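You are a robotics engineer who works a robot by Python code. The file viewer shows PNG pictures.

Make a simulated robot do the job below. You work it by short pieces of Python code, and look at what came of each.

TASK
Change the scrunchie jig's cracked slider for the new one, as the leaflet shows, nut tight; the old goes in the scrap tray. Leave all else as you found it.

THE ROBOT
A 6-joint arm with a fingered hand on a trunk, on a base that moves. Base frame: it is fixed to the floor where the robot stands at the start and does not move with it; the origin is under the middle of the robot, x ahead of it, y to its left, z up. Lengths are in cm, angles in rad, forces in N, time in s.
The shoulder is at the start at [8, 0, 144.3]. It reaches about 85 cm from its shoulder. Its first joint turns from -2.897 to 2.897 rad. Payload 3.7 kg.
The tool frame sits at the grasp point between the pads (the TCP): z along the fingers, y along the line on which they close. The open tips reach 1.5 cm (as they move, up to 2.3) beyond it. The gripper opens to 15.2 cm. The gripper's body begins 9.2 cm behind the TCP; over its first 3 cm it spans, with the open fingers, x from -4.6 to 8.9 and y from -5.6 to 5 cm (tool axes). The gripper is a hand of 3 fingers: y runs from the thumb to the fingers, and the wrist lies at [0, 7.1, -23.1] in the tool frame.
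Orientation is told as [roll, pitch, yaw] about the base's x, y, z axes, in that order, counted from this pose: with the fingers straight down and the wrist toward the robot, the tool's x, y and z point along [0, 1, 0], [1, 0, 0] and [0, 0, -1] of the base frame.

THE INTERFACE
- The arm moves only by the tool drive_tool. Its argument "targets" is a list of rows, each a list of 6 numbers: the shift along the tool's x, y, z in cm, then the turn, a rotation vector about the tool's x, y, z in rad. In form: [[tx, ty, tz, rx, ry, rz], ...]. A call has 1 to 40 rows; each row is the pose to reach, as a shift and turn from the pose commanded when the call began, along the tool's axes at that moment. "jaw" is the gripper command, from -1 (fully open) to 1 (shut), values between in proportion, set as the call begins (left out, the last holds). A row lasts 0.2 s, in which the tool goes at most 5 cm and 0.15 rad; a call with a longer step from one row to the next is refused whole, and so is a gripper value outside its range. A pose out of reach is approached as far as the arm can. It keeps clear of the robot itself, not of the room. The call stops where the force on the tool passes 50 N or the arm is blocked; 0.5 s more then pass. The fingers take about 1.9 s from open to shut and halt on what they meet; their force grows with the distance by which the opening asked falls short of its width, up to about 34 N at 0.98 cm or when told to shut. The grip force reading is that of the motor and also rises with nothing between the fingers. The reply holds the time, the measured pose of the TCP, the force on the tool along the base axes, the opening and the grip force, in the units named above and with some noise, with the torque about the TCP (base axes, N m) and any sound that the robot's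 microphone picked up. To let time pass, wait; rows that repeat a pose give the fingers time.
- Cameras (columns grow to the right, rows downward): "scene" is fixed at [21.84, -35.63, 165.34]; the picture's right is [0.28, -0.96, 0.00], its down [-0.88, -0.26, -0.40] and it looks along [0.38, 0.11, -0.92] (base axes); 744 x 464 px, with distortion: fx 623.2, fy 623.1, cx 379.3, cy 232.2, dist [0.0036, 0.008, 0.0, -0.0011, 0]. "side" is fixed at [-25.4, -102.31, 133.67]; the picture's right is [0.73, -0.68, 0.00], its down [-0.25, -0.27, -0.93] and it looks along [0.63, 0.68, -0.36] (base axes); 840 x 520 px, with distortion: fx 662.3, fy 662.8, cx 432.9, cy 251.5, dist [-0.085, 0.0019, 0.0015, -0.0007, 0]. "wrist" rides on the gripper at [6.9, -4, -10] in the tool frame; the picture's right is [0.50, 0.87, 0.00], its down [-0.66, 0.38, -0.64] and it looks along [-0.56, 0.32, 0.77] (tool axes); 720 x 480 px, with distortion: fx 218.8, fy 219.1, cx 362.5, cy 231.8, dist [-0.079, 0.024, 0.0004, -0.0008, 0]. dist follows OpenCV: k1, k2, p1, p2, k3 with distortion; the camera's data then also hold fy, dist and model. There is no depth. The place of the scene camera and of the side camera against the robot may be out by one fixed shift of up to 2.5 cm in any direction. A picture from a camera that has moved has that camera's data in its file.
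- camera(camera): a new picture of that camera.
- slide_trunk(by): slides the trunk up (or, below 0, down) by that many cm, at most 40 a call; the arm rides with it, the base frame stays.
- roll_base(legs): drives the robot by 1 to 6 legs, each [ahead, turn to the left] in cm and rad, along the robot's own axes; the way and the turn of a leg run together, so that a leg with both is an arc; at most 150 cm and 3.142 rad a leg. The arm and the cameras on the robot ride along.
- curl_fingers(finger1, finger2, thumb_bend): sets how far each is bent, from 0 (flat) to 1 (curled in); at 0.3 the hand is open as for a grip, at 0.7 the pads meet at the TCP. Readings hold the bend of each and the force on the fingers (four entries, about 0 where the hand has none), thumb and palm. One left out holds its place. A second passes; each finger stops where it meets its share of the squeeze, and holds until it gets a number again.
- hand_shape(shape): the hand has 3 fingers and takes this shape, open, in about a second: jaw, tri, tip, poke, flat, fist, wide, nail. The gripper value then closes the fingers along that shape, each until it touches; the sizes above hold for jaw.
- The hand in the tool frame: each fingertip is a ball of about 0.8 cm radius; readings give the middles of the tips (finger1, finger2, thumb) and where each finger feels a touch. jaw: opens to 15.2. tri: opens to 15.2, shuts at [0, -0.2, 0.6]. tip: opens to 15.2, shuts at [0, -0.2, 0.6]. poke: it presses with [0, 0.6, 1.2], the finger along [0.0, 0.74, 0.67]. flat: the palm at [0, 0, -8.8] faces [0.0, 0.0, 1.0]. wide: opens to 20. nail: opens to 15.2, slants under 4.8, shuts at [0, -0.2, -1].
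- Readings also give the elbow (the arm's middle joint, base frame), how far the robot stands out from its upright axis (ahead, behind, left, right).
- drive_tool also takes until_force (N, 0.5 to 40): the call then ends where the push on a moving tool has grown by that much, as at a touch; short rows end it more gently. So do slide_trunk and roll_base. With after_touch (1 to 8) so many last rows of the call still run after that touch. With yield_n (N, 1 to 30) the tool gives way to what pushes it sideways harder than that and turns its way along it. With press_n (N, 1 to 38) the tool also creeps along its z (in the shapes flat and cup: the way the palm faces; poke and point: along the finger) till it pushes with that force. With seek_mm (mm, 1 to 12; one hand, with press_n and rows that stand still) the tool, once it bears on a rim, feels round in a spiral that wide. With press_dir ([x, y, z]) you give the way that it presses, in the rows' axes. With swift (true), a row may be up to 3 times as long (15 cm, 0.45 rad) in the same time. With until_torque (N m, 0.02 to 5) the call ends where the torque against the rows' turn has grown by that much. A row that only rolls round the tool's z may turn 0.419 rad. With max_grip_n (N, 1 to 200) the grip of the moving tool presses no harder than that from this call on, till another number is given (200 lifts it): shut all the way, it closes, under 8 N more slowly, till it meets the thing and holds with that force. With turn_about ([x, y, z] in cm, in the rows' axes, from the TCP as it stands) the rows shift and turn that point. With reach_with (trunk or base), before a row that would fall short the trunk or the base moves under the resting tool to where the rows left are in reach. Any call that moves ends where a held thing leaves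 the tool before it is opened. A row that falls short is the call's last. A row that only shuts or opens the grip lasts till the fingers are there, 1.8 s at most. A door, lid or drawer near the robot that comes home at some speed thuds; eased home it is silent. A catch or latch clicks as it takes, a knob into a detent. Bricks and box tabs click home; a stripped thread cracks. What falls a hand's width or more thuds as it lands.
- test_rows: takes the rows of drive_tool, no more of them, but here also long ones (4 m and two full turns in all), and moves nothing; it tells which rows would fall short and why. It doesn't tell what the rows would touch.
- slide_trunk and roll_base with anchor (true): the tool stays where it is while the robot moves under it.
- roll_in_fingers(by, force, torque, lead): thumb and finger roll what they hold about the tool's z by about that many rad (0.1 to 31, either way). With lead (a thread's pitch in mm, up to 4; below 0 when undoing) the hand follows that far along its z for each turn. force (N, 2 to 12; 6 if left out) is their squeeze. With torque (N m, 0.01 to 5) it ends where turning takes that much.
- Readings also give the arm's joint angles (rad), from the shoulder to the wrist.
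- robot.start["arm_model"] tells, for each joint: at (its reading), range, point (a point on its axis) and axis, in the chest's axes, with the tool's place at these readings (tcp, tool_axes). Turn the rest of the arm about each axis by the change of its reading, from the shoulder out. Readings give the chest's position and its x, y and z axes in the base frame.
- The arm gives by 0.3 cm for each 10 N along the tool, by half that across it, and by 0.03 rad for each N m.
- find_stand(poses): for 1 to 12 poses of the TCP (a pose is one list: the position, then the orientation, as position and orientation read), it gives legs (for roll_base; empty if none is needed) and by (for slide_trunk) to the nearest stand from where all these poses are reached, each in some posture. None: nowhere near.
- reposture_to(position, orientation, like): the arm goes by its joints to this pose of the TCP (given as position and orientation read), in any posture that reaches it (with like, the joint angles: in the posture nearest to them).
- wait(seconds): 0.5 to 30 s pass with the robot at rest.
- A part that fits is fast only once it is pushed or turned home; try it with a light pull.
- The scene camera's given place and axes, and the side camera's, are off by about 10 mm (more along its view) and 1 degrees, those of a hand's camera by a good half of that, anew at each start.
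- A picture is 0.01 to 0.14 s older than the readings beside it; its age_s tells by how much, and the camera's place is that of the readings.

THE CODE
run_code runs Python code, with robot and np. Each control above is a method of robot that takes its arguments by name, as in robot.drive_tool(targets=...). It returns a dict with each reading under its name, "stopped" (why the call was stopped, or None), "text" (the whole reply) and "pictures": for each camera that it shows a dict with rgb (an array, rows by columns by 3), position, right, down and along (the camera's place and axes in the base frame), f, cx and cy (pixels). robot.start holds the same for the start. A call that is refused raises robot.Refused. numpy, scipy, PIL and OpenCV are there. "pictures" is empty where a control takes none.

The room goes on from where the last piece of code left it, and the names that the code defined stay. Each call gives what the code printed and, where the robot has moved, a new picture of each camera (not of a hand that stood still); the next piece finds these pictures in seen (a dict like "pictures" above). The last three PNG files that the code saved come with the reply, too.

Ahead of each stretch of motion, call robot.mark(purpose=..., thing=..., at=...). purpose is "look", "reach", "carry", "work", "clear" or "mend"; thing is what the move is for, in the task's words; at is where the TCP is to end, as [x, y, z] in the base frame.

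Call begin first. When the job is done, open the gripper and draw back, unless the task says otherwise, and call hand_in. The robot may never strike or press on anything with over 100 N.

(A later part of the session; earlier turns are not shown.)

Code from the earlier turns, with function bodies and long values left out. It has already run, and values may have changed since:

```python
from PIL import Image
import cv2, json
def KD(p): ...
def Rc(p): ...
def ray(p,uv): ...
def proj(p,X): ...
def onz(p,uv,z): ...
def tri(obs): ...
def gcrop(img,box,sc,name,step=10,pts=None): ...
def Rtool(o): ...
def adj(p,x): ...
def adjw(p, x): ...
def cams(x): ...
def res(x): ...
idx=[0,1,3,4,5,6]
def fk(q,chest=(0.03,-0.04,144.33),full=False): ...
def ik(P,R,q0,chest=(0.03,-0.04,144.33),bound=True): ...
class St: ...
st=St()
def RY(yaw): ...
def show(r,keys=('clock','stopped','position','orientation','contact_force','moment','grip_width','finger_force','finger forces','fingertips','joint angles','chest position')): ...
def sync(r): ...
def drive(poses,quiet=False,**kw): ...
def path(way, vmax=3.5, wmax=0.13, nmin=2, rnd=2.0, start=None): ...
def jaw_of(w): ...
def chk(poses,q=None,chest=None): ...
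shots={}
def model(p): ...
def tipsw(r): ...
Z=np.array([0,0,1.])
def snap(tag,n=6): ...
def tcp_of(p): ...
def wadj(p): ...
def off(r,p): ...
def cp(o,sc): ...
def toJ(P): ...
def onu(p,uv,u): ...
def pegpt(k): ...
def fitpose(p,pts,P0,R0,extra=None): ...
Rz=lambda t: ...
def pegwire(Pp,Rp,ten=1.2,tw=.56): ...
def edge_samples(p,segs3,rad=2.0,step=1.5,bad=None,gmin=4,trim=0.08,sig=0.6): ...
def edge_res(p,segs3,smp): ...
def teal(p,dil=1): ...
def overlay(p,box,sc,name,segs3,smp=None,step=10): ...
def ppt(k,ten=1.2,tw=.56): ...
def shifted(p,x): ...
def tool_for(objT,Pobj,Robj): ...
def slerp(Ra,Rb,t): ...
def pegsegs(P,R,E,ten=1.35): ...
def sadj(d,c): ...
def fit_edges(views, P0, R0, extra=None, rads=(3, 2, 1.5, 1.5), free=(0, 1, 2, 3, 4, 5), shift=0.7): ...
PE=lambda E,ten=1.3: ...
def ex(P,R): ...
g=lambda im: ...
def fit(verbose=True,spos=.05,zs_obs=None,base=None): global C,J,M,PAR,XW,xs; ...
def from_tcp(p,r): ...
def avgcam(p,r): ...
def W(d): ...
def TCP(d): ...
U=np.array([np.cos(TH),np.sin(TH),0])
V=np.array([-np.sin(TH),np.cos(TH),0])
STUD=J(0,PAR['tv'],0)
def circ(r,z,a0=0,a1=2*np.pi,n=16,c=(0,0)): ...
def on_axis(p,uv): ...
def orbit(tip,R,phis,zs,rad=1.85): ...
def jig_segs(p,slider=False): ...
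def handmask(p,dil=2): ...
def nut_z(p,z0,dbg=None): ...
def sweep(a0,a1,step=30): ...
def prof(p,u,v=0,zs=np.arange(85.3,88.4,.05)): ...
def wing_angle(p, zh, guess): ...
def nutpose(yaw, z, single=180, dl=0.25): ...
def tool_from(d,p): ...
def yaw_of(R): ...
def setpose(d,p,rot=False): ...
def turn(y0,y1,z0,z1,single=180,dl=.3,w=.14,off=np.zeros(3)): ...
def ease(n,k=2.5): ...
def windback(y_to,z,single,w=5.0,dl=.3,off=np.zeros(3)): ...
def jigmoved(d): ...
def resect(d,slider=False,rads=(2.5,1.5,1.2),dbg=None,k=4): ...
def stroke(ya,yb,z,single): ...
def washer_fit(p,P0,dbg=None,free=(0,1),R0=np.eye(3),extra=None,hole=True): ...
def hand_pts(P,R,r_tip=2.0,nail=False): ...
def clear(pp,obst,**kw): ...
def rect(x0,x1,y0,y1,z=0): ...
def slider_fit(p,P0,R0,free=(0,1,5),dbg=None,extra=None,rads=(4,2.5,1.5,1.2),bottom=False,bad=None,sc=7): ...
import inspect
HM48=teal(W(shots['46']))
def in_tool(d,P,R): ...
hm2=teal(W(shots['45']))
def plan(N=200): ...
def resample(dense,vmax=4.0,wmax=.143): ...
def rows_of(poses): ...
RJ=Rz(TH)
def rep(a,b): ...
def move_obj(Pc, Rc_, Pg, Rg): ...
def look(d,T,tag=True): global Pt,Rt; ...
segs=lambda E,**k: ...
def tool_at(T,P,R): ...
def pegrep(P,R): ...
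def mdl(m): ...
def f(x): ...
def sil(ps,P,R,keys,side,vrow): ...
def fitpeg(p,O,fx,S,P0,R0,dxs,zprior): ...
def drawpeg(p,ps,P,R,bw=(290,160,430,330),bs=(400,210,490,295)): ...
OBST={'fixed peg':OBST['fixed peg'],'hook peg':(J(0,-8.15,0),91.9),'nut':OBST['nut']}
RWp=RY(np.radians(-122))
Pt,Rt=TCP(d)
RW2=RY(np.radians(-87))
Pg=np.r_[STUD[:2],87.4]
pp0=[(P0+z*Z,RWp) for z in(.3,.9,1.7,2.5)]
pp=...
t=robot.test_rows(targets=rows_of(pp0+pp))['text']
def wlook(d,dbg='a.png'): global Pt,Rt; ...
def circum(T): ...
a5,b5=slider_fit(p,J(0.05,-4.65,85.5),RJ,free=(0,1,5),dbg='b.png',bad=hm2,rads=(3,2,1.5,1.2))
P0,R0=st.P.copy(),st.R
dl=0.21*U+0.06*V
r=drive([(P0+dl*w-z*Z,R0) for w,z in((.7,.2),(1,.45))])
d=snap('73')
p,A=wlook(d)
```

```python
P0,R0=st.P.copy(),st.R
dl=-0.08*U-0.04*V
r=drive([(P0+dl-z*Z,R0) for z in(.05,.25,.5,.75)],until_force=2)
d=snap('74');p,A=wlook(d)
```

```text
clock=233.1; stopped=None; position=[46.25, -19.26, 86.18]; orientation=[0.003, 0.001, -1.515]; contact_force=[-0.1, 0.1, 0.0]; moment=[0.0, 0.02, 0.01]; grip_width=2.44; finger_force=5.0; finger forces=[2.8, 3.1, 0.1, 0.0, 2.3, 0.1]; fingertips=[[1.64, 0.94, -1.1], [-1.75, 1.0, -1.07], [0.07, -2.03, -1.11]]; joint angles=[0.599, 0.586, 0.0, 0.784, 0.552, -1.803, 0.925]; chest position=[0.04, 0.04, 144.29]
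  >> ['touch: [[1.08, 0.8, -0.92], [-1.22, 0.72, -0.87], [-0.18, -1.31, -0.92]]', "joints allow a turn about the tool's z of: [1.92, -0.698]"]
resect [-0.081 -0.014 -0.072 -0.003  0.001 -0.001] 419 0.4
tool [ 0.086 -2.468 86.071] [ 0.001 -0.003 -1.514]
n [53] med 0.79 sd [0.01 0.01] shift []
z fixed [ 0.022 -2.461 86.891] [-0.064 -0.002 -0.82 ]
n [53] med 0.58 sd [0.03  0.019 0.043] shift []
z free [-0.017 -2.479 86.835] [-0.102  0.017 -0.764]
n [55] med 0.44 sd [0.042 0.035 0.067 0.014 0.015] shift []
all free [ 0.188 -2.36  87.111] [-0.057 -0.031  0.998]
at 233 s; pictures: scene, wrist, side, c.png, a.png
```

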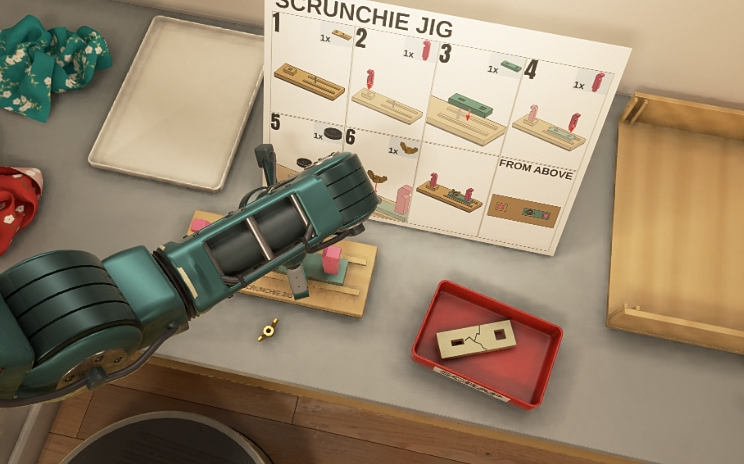

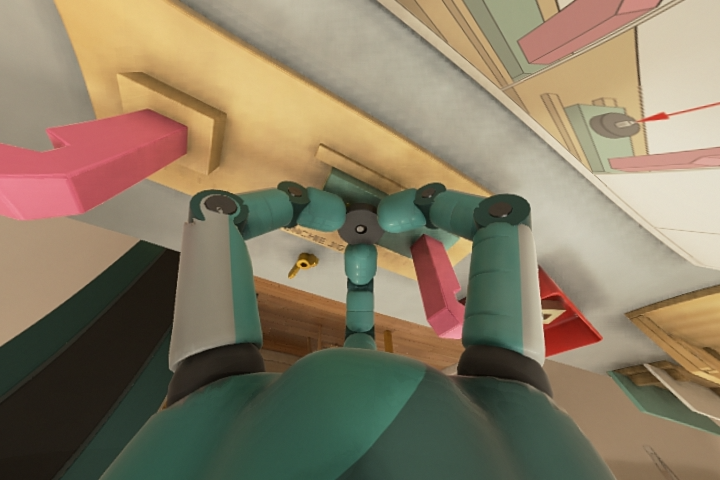

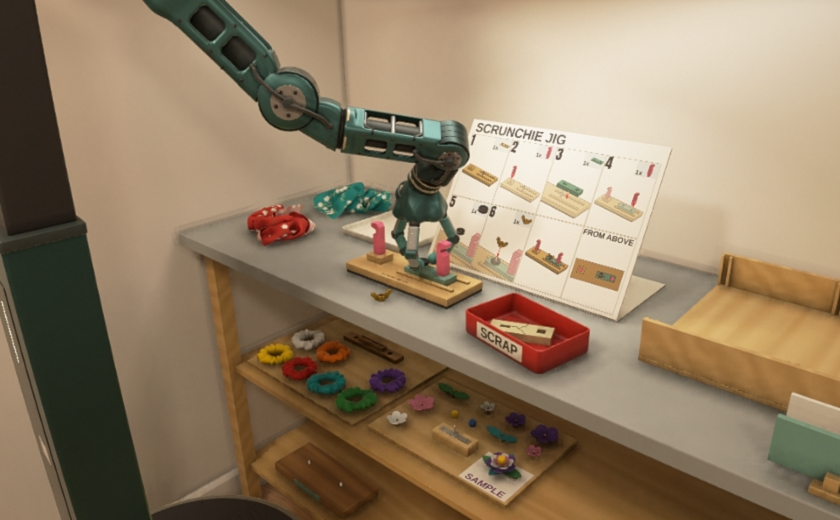

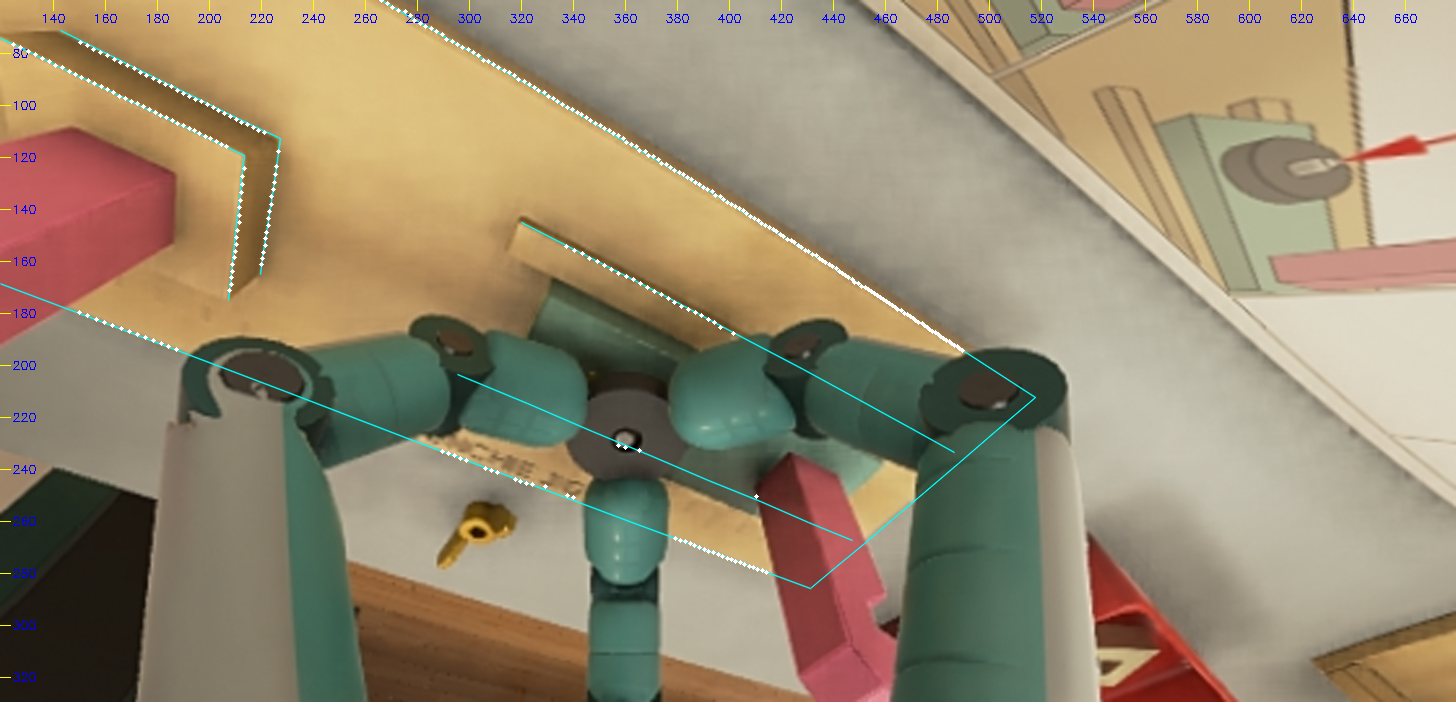

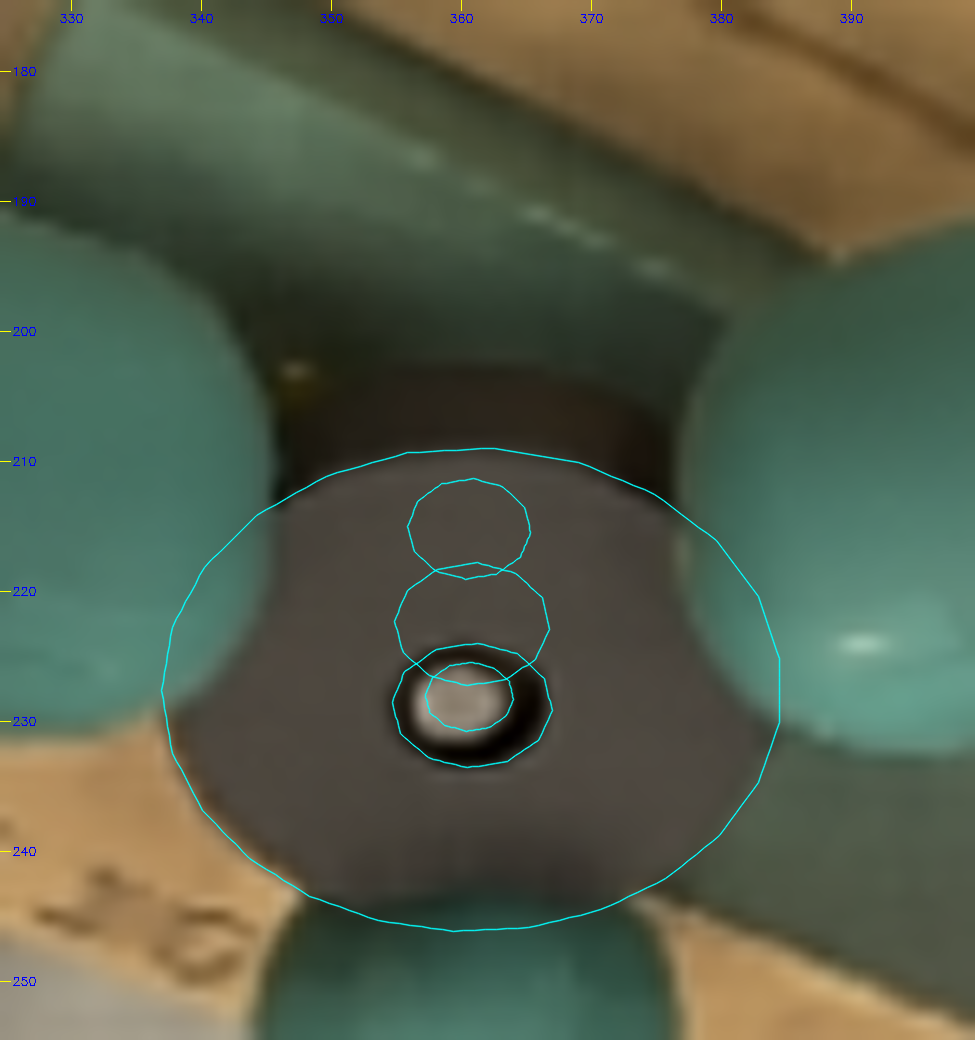

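```python
P0,R0=st.P.copy(),st.R
r=drive([(P0-0.03*U+0.03*V-z*Z,R0) for z in(.3,.55,.7,.8)],until_force=2)
st.R=R0
robot.mark(purpose='clear',thing='washer',at=[float(x) for x in st.P])
r=drive([(st.P,R0)],jaw=jaw_of(4.8))
d=snap('75');p=resect(d,False);Pt,Rt=tool_from(d,p);print('tool',toJ(Pt),yaw_of(Rt))
A,_=washer_fit(p,np.r_[STUD[:2],86.1],free=(0,1,2),dbg='a.png');print(toJ(A))
a5,b5=slider_fit(p,a5,b5,free=(0,1,5),dbg='b.png',bad=HM48,rads=(3,2,1.5,1.2));rep(a5,b5)
```

```text
clock=234.7; stopped=stopped in row 4: the force on the tool changed by as much as was asked; the commanded pose now lies on the row's line, as far along as the tool got; position=[46.12, -19.28, 85.4]; orientation=[0.003, 0.001, -1.515]; contact_force=[0.8, -0.3, 1.0]; moment=[0.04, 0.01, -0.01]; grip_width=2.38; finger_force=5.3; finger forces=[3.5, 4.3, 0.0, 0.0, 2.9, 0.1]; fingertips=[[1.64, 0.94, -1.1], [-1.75, 1.0, -1.07], [0.07, -2.03, -1.11]]; joint angles=[0.6, 0.595, 0.0, 0.738, 0.548, -1.772, 0.904]; chest position=[0.02, 0.05, 144.29]
  >> ['touch: [[1.17, 0.85, -0.87], [-1.26, 0.74, -0.81], [-0.23, -1.32, -0.93]]', "joints allow a turn about the tool's z of: [1.92, -0.524]", "stopped in row 4: the force on the tool changed by as much as was asked; the commanded pose now lies on the row's line, as far along as the tool got"]
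clock=236.2; stopped=None; position=[46.12, -19.27, 85.35]; orientation=[0.001, 0.001, -1.515]; contact_force=[-0.4, -0.3, -0.3]; moment=[0.02, -0.02, -0.01]; grip_width=4.83; finger_force=0.1; finger forces=[0.0, 0.0, 0.0, 0.0, 0.0, 0.1]; fingertips=[[2.74, 1.56, -1.02], [-2.76, 1.59, -1.01], [-0.01, -3.76, -0.88]]; joint angles=[0.6, 0.595, 0.0, 0.737, 0.548, -1.772, 0.904]; chest position=[-0.06, -0.02, 144.27]
  >> ['mean force: [0.06, 0.11, 0.76]', "joints allow a turn about the tool's z of: [1.92, -0.524]"]
resect [-0.023 -0.007 -0.007 -0.003  0.001 -0.001] 413 0.41
tool [-0.045 -2.432 85.312] [-0.    -0.001 -1.515]
n [87] med 0.62 sd [0.022 0.015 0.031] shift []
[-0.102 -2.397 86.142]
n [176] med 0.75 sd [0.004 0.008 0.001] shift []
centre [-0.01  -4.595 85.5  ] rot [ 0.     0.    -0.009] slot top [ 0.012 -2.115 85.5  ] slot bottom [ 0.012 -2.115 84.1  ] socket [-0.038 -7.775 85.5  ]
at 236 s; pictures: scene, wrist, side, a.png, b.png
```

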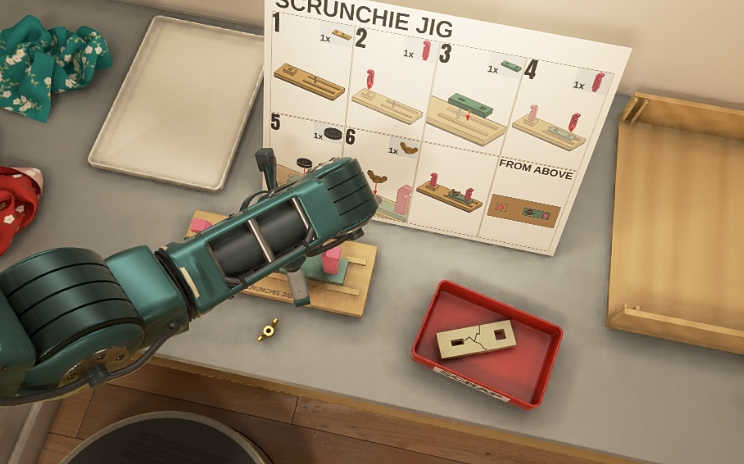

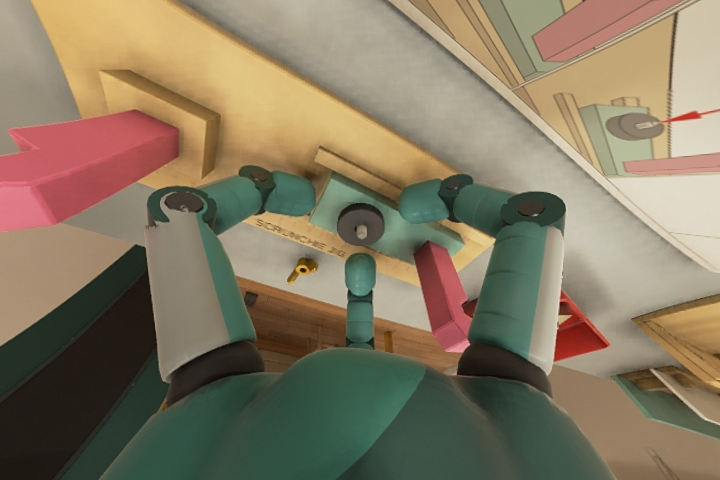

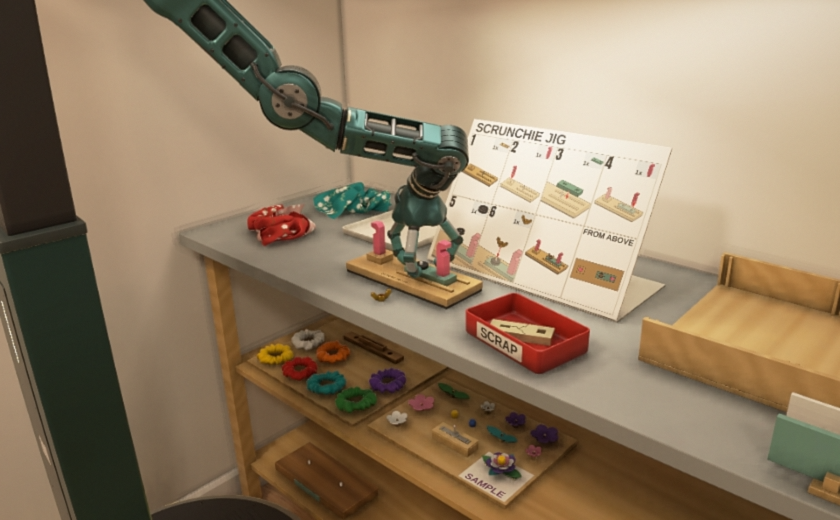

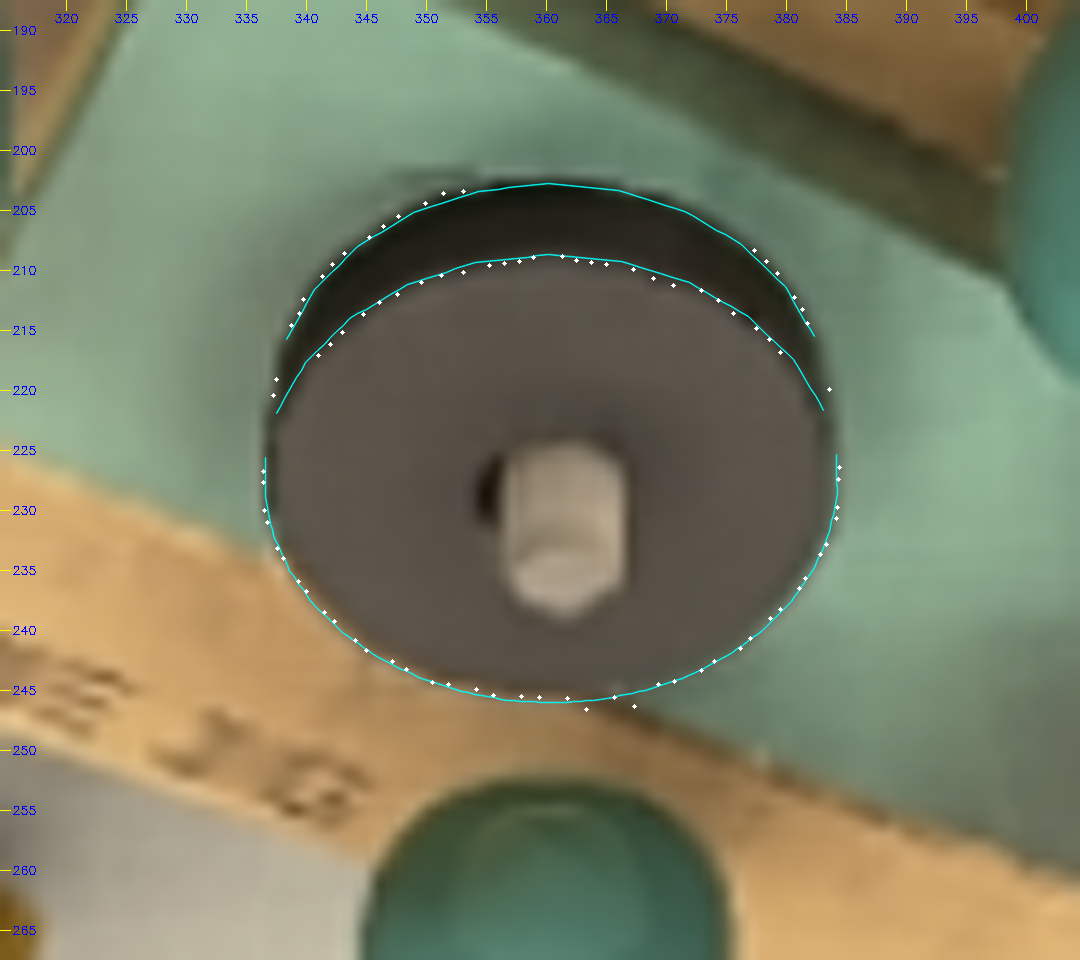

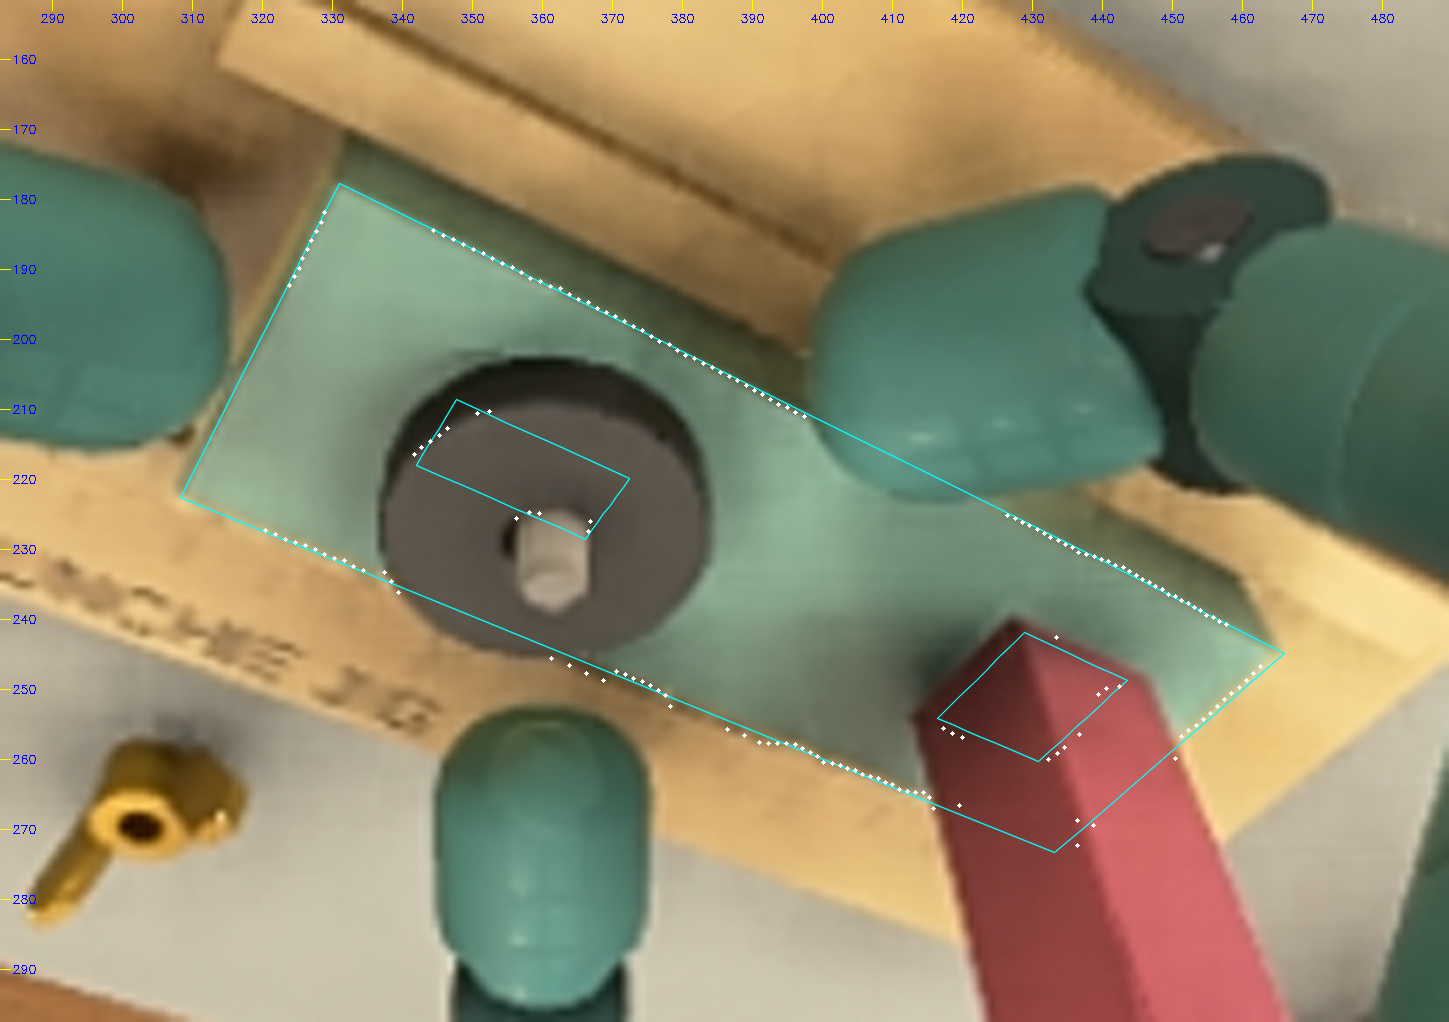

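```python
P0=st.P.copy();dP=Pt-P0
robot.mark(purpose='work',thing='new slider',at=[float(x) for x in P0-0.6*Z-0.68*V])
r=drive([(P0-0.3*Z,R0),(P0-0.6*Z,R0)])
rt=-r['fingertips'][2][1];vin=toJ(Pt)[1]+rt-0.63;push=vin-(-4.96+4.95);print(rt,vin,push)
P1=st.P.copy()
if vin>0.3 and max(r['finger forces'])<0.5:
    r=drive([(P1-push*w*V,R0) for w in(.4,.75,1)],until_force=3)
d=snap('76');p=resect(d,False);Pt,Rt=tool_from(d,p);print('tool',toJ(Pt),yaw_of(Rt))
a5,b5=slider_fit(p,J(0,-4.93,85.5),b5,free=(0,1,5),dbg='b.png',bad=HM48,rads=(4,3,2,1.5,1.2));rep(a5,b5)
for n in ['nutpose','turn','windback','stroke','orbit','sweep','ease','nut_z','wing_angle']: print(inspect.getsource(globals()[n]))
```

```text
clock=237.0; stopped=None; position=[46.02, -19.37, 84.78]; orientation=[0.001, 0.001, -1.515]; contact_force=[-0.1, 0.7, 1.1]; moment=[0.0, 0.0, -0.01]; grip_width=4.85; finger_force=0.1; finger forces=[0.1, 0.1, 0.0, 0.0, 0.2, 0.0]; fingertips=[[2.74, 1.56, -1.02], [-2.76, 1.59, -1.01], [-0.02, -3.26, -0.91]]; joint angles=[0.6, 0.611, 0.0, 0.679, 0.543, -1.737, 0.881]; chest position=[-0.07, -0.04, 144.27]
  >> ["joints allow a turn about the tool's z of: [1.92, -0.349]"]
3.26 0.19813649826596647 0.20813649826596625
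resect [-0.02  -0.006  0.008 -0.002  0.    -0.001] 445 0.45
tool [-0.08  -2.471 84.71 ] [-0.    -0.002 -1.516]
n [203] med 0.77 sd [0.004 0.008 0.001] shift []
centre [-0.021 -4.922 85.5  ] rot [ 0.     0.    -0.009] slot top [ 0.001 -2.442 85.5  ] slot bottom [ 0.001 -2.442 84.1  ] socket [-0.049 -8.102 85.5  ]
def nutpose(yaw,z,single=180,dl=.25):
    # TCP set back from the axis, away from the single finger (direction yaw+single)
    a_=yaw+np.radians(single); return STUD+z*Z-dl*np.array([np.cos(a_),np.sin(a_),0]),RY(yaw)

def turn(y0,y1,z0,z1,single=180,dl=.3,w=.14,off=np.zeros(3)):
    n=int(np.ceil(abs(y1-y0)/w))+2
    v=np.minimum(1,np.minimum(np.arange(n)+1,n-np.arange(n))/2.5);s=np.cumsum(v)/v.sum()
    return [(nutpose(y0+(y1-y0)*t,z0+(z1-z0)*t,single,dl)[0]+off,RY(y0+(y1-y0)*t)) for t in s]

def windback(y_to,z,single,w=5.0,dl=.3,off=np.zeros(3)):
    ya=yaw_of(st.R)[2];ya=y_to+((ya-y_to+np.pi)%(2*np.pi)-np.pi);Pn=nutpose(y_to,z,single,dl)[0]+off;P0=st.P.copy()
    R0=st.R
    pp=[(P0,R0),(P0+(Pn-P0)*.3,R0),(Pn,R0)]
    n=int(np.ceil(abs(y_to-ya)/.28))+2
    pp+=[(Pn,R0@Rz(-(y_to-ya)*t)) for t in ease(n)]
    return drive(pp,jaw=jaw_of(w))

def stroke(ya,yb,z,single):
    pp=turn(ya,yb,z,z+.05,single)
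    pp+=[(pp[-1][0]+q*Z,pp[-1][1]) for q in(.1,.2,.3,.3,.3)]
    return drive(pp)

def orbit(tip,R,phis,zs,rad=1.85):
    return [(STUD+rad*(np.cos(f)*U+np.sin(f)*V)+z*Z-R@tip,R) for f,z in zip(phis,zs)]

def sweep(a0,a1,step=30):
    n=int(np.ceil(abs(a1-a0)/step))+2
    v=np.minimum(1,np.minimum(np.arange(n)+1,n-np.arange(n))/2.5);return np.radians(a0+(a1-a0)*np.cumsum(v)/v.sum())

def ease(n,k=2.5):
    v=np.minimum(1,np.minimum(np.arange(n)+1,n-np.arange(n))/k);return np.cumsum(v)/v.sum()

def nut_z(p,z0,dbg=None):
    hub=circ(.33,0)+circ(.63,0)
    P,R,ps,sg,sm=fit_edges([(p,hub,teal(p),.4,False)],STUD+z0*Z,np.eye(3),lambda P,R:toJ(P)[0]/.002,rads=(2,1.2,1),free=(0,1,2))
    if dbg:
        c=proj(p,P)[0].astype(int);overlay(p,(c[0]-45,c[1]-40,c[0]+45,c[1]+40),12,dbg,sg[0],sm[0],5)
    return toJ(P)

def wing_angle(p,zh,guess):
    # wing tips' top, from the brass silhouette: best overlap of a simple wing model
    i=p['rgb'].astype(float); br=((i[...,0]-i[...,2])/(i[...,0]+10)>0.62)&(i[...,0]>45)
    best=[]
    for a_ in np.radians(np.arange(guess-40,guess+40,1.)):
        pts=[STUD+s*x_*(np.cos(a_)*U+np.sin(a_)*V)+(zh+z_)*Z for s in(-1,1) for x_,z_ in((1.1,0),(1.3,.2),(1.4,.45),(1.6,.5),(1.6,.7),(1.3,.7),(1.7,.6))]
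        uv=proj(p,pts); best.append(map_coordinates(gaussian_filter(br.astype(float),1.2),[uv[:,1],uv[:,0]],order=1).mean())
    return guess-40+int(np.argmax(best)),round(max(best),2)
at 237 s; pictures: scene, wrist, side, b.png
```

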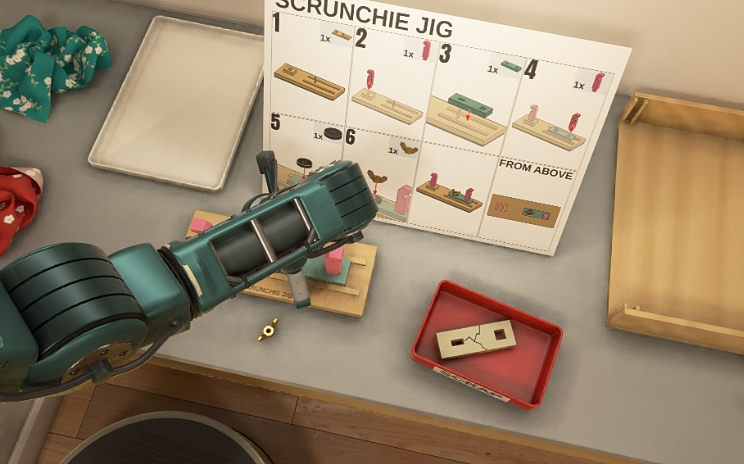

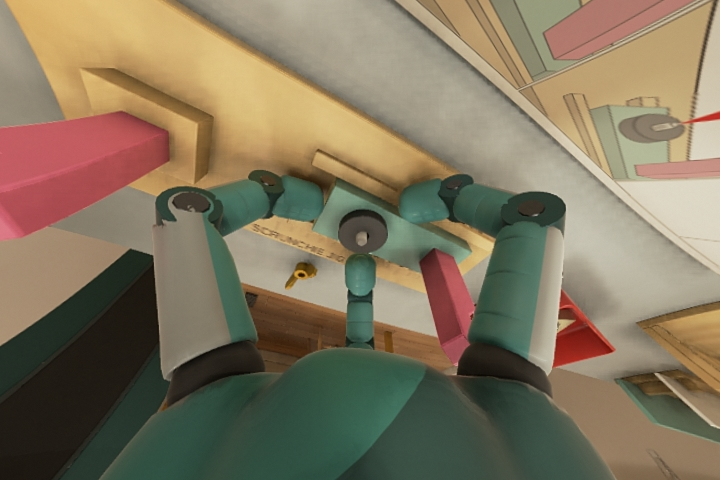

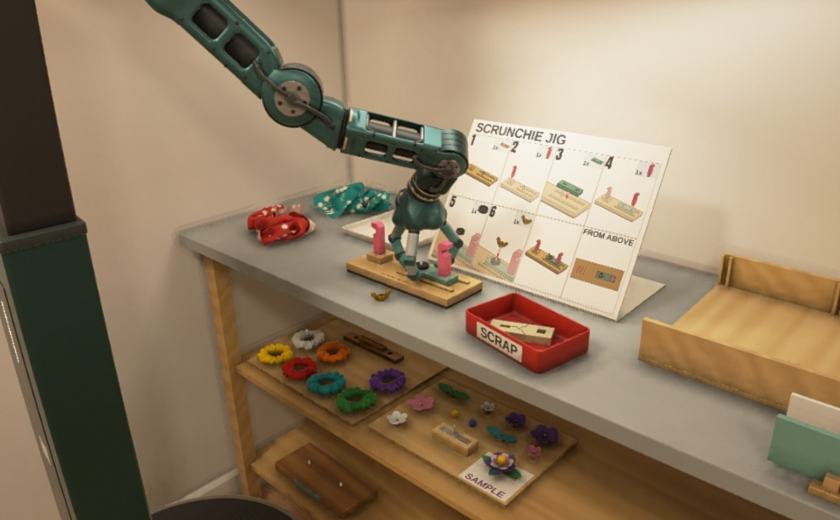

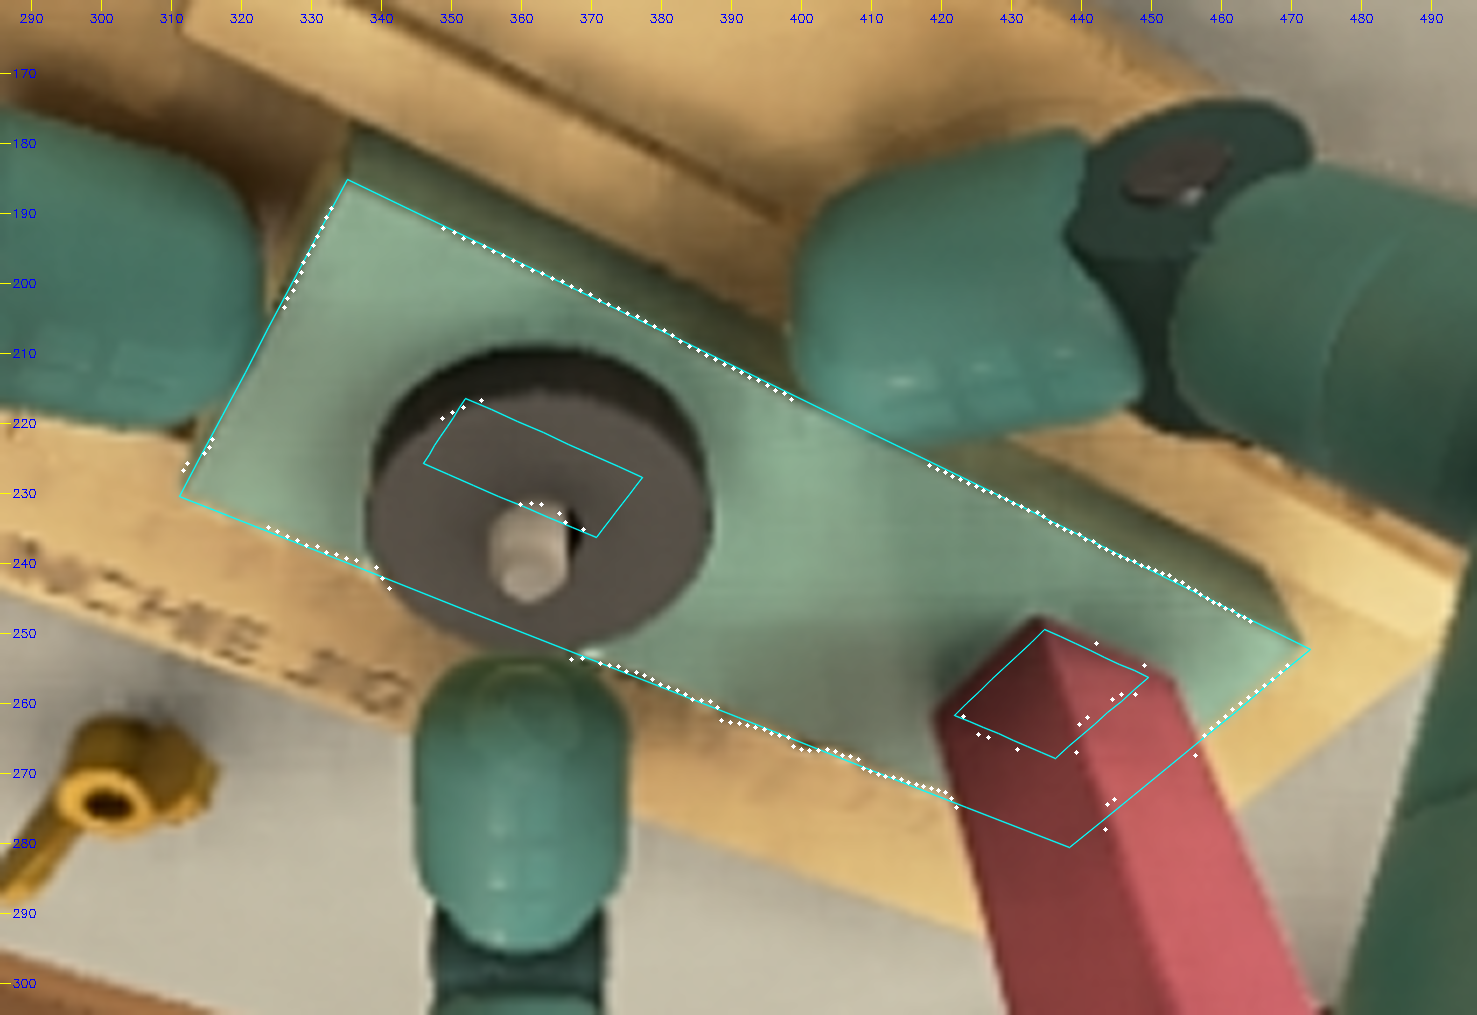

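```python
for k in list(shots)[9:27]:
    r_=shots[k].get('r')
    if r_: print(k,r_.get('clock'),toJ(r_.get('position')).round(2),np.degrees(r_['orientation'][2]).round(0),r_.get('moment'),r_.get('grip_width'),r_.get('fingertips'),[l for l in r_['text'].split('\n') if 'touch' in l or 'roll' in l or 'sound' in l])
ims=[cv2.resize(shots[k]['wrist']['rgb'][165:275,300:420],None,fx=4,fy=4,interpolation=cv2.INTER_CUBIC) for k in('11','12','19','22','23','24')]
Image.fromarray(np.vstack([np.hstack(ims[:3]),np.hstack(ims[3:])])).save('a.png')
ims=[cv2.resize(shots[k]['side']['rgb'][200:300,370:480],None,fx=5,fy=5,interpolation=cv2.INTER_CUBIC) for k in('12','16','19','22')]
Image.fromarray(np.vstack([np.hstack(ims[:2]),np.hstack(ims[2:])])).save('b.png')
```

```text
10 24.9 [-0.13 -2.56 90.54] 65.0 [0.0, 0.04, 0.01] 4.72 [[2.71, 1.58, 0.65], [-2.75, 1.62, 0.65], [-0.06, -3.15, 0.61]] []
11 26.7 [-0.11 -2.46 87.5 ] 65.0 [-0.01, -0.01, 0.02] 4.72 [[2.71, 1.58, 0.65], [-2.75, 1.62, 0.65], [-0.06, -3.15, 0.61]] []
12 28.6 [-0.17 -2.54 87.61] 65.0 [-0.02, 0.05, -0.03] 1.7 [[1.26, 0.81, 0.63], [-1.52, 0.91, 0.48], [0.0, -1.53, 0.61]] ['touch: [[1.23, 0.72, 1.28], [-1.21, 0.82, 1.39], [-0.3, -1.05, 0.84]]']
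13 63.9 [ 0.46 -2.54 87.87] 55.0 [-0.02, 0.03, 0.0] 2.26 [[1.54, 0.99, 0.66], [-1.13, 0.64, 0.34], [0.02, -1.91, 0.44]] ['touch: [-, -, [0.71, -1.59, 0.37]]', 'fingers rolled: -3.142']
14 66.2 [-2.46 -3.48 88.09] 65.0 [0.0, -0.01, -0.02] 6.94 [[3.72, 2.23, 0.66], [-3.74, 2.1, 0.52], [-0.03, -4.28, 0.55]] []
15 69.3 [-5.75 -0.98 88.18] 65.0 [0.02, 0.0, 0.06] 6.88 [[3.72, 2.23, 0.66], [-3.66, 2.16, 0.57], [-0.03, -4.28, 0.55]] ['touch: [-, [-3.78, 1.32, 0.57], -]']
16 74.0 [-2.69 -3.39 88.41] 65.0 [-0.02, 0.02, -0.14] 7.18 [[3.72, 2.23, 0.66], [-4.1, 2.42, 0.69], [-0.03, -4.28, 0.55]] ['touch: [-, [-3.59, 2.76, 0.7], -]']
17 78.2 [-4.93 -0.57 88.34] 65.0 [0.01, 0.0, 0.02] 7.06 [[3.72, 2.23, 0.66], [-3.81, 2.16, 0.56], [-0.03, -4.28, 0.55]] ['touch: [-, [-3.64, 1.47, 0.59], -]']
18 80.0 [ 0.26 -2.14 87.96] 65.0 [0.01, 0.02, -0.02] 7.0 [[3.72, 2.23, 0.66], [-3.69, 2.2, 0.62], [-0.03, -4.28, 0.55]] []
19 83.1 [ 0.01 -2.17 88.06] 57.0 [0.01, -0.03, -0.05] 0.96 [[0.94, 0.55, 0.68], [-1.1, 0.55, 0.67], [0.03, -1.51, 0.6]] ['touch: [[0.6, 0.05, 0.73], [-0.55, 0.2, 0.62], [-0.08, -0.9, 0.61]]']
20 87.2 [-0.4  -2.28 88.22] 141.0 [0.02, 0.01, -0.02] 0.91 [[0.94, 0.55, 0.68], [-1.05, 0.54, 0.58], [0.02, -1.69, 0.71]] ['touch: [[0.5, -0.03, 0.67], [-0.67, 0.05, 0.63], [-0.1, -1.1, 0.71]]']
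21 91.6 [-0.13 -2.31 88.17] 20.0 [-0.01, -0.02, 0.0] 4.98 [[2.91, 1.71, 0.72], [-2.89, 1.73, 0.59], [0.0, -3.34, 0.6]] []
22 98.8 [-0.14 -2.69 88.48] 141.0 [-0.01, -0.01, 0.01] 0.67 [[0.93, 0.54, 0.62], [-1.52, 0.8, 0.62], [-0.01, -1.0, 0.59]] ['touch: [[0.26, 0.53, 0.6], [-1.06, 0.53, 0.78], [-0.33, -0.6, 0.63]]']
23 101.3 [-9.65 -1.73 84.47] 135.0 [0.04, 0.01, -0.01] 0.67 [[0.93, 0.54, 0.62], [-1.51, 0.96, 0.72], [-0.02, -1.09, 0.57]] ['touch: [[0.21, 0.48, 0.62], [-1.02, 0.41, 0.75], [-0.28, -0.55, 0.66]]']
24 104.7 [-9.46 -1.7  83.84] 135.0 [0.02, -0.01, 0.0] 5.04 [[2.69, 1.59, 0.66], [-2.95, 1.63, 0.6], [-0.03, -3.28, 0.61]] []
25 107.4 [-0.03 -2.68 87.38] 95.0 [-0.05, -0.01, 0.0] 4.31 [[2.54, 1.51, 0.58], [-2.6, 1.44, 0.64], [-0.08, -3.02, 0.53]] []
26 108.8 [-0.05 -2.36 87.05] 95.0 [0.0, 0.02, 0.0] 4.51 [[2.54, 1.51, 0.58], [-2.6, 1.44, 0.64], [-0.08, -3.02, 0.53]] []
27 110.2 [-0.04 -2.46 87.15] 95.0 [0.0, 0.01, -0.02] 2.34 [[1.75, 0.96, 0.62], [-1.75, 0.96, 0.64], [-0.01, -1.9, 0.65]] ['touch: [[1.07, 0.76, 0.91], [-1.08, 0.8, 0.94], [0.1, -1.3, 0.85]]']
at 237 s; pictures: a.png, b.png
```

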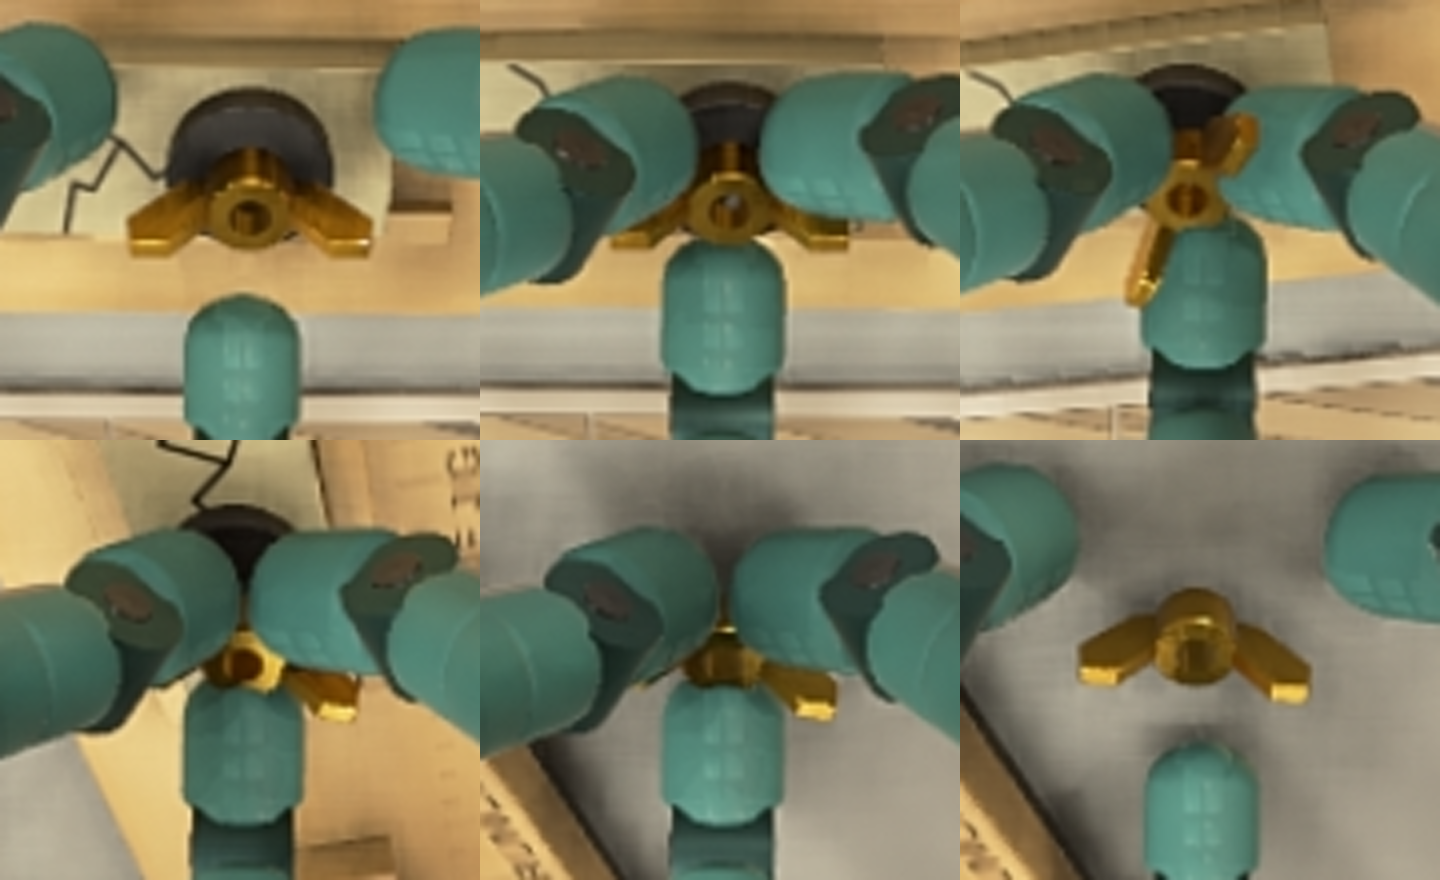

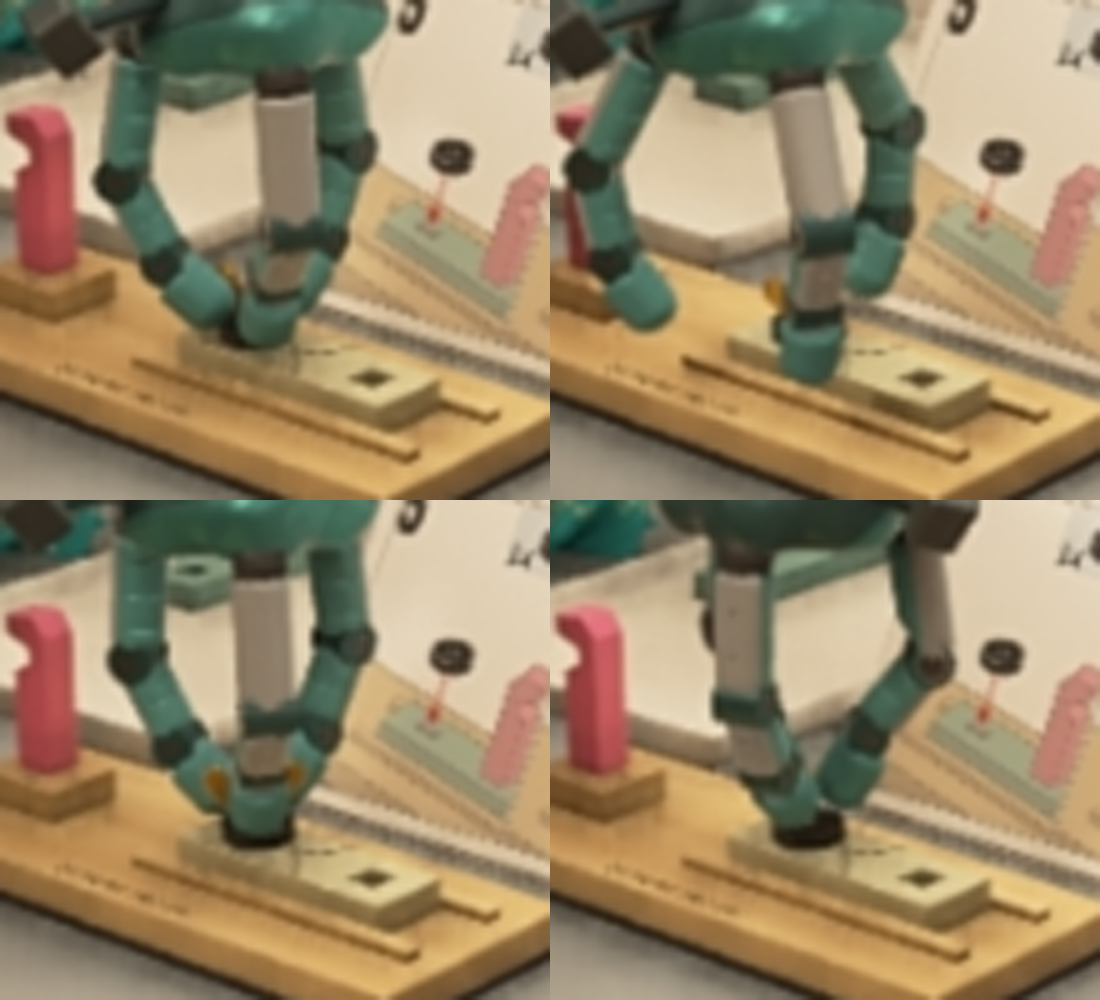

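```python
print(shots['13']['r']['text'][-700:])
qq=np.array(st.r['joint angles']);chn=np.array([0,0,144.29])
for dz in(0,1,2):
    for yw in(-45,-55,-65,-75):
        o=[]
        for z in(88.0,88.5,89.0):
            q,e=ik(nutpose(np.radians(yw),z,180,.3)[0],RY(np.radians(yw)),qq,chn+[0,0,dz],bound=False);o.append(f'{q[3]:.2f}/{q[5]:.2f}')
        print(dz,yw,o)
for z in(83.7,89,93):
    q,e=ik(np.array([36.78,-19.23,z]),RY(np.radians(-110)),qq,chn,bound=False);print(z,q[idx])
p=W(shots['76'])
```

```text
031, -0.024, 0.968]
contact_force: [0.0, -1.3, 0.6]
mean force: [0.37, -0.43, 0.33]
moment: [-0.02, 0.03, 0.0]
grip_width: 2.26
finger_force: 0.0
shape: tip
bend: [0.65, 0.69, 0.63]
finger forces: [0.0, 0.1, 0.1, 0.0, 0.4, 0.0]
fingertips: [[1.54, 0.99, 0.66], [-1.13, 0.64, 0.34], [0.02, -1.91, 0.44]]
touch: [-, -, [0.71, -1.59, 0.37]]
joint angles: [0.325, 0.492, 0.0, 1.028, -0.644, -1.726, -1.339]
elbow: [26.01, -6.1, 115.62]
trunk travel left (down, up): [-80.3, 3.7]
robot x, y, heading: [0.07, -0.19, 0.001]
stands out: [56.2, 26.8, 30.4, 30.4]
chest position: [0.0, 0.04, 144.3]
chest axes: [[1.0, 0.0, -0.0001], [0.0, 1.0, 0.0001], [0.0001, -0.0001, 1.0]]
fingers rolled: -3.142
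strokes: 5
0 -45 ['0.58/-1.98', '0.63/-2.02', '0.67/-2.05']
0 -55 ['0.64/-1.98', '0.69/-2.01', '0.73/-2.04']
0 -65 ['0.72/-1.97', '0.76/-1.99', '0.79/-2.02']
0 -75 ['0.80/-1.94', '0.83/-1.96', '0.87/-1.98']
1 -45 ['0.44/-1.89', '0.52/-1.94', '0.58/-1.98']
1 -55 ['0.53/-1.91', '0.59/-1.95', '0.64/-1.98']
1 -65 ['0.63/-1.91', '0.68/-1.94', '0.72/-1.97']
1 -75 ['0.73/-1.89', '0.77/-1.91', '0.80/-1.94']
2 -45 ['0.24/-1.76', '0.29/-1.80', '0.44/-1.89']
2 -55 ['0.34/-1.79', '0.46/-1.86', '0.53/-1.91']
2 -65 ['0.51/-1.83', '0.58/-1.87', '0.63/-1.91']
2 -75 ['0.64/-1.83', '0.68/-1.86', '0.73/-1.89']
83.7 [ 0.776  0.225  1.286  0.643 -1.793  1.198]
89 [ 0.776  0.21   1.509  0.684 -1.957  1.333]
93 [ 0.776  0.221  1.646  0.729 -2.07   1.439]
at 237 s; pictures: none, as the robot has not moved
```

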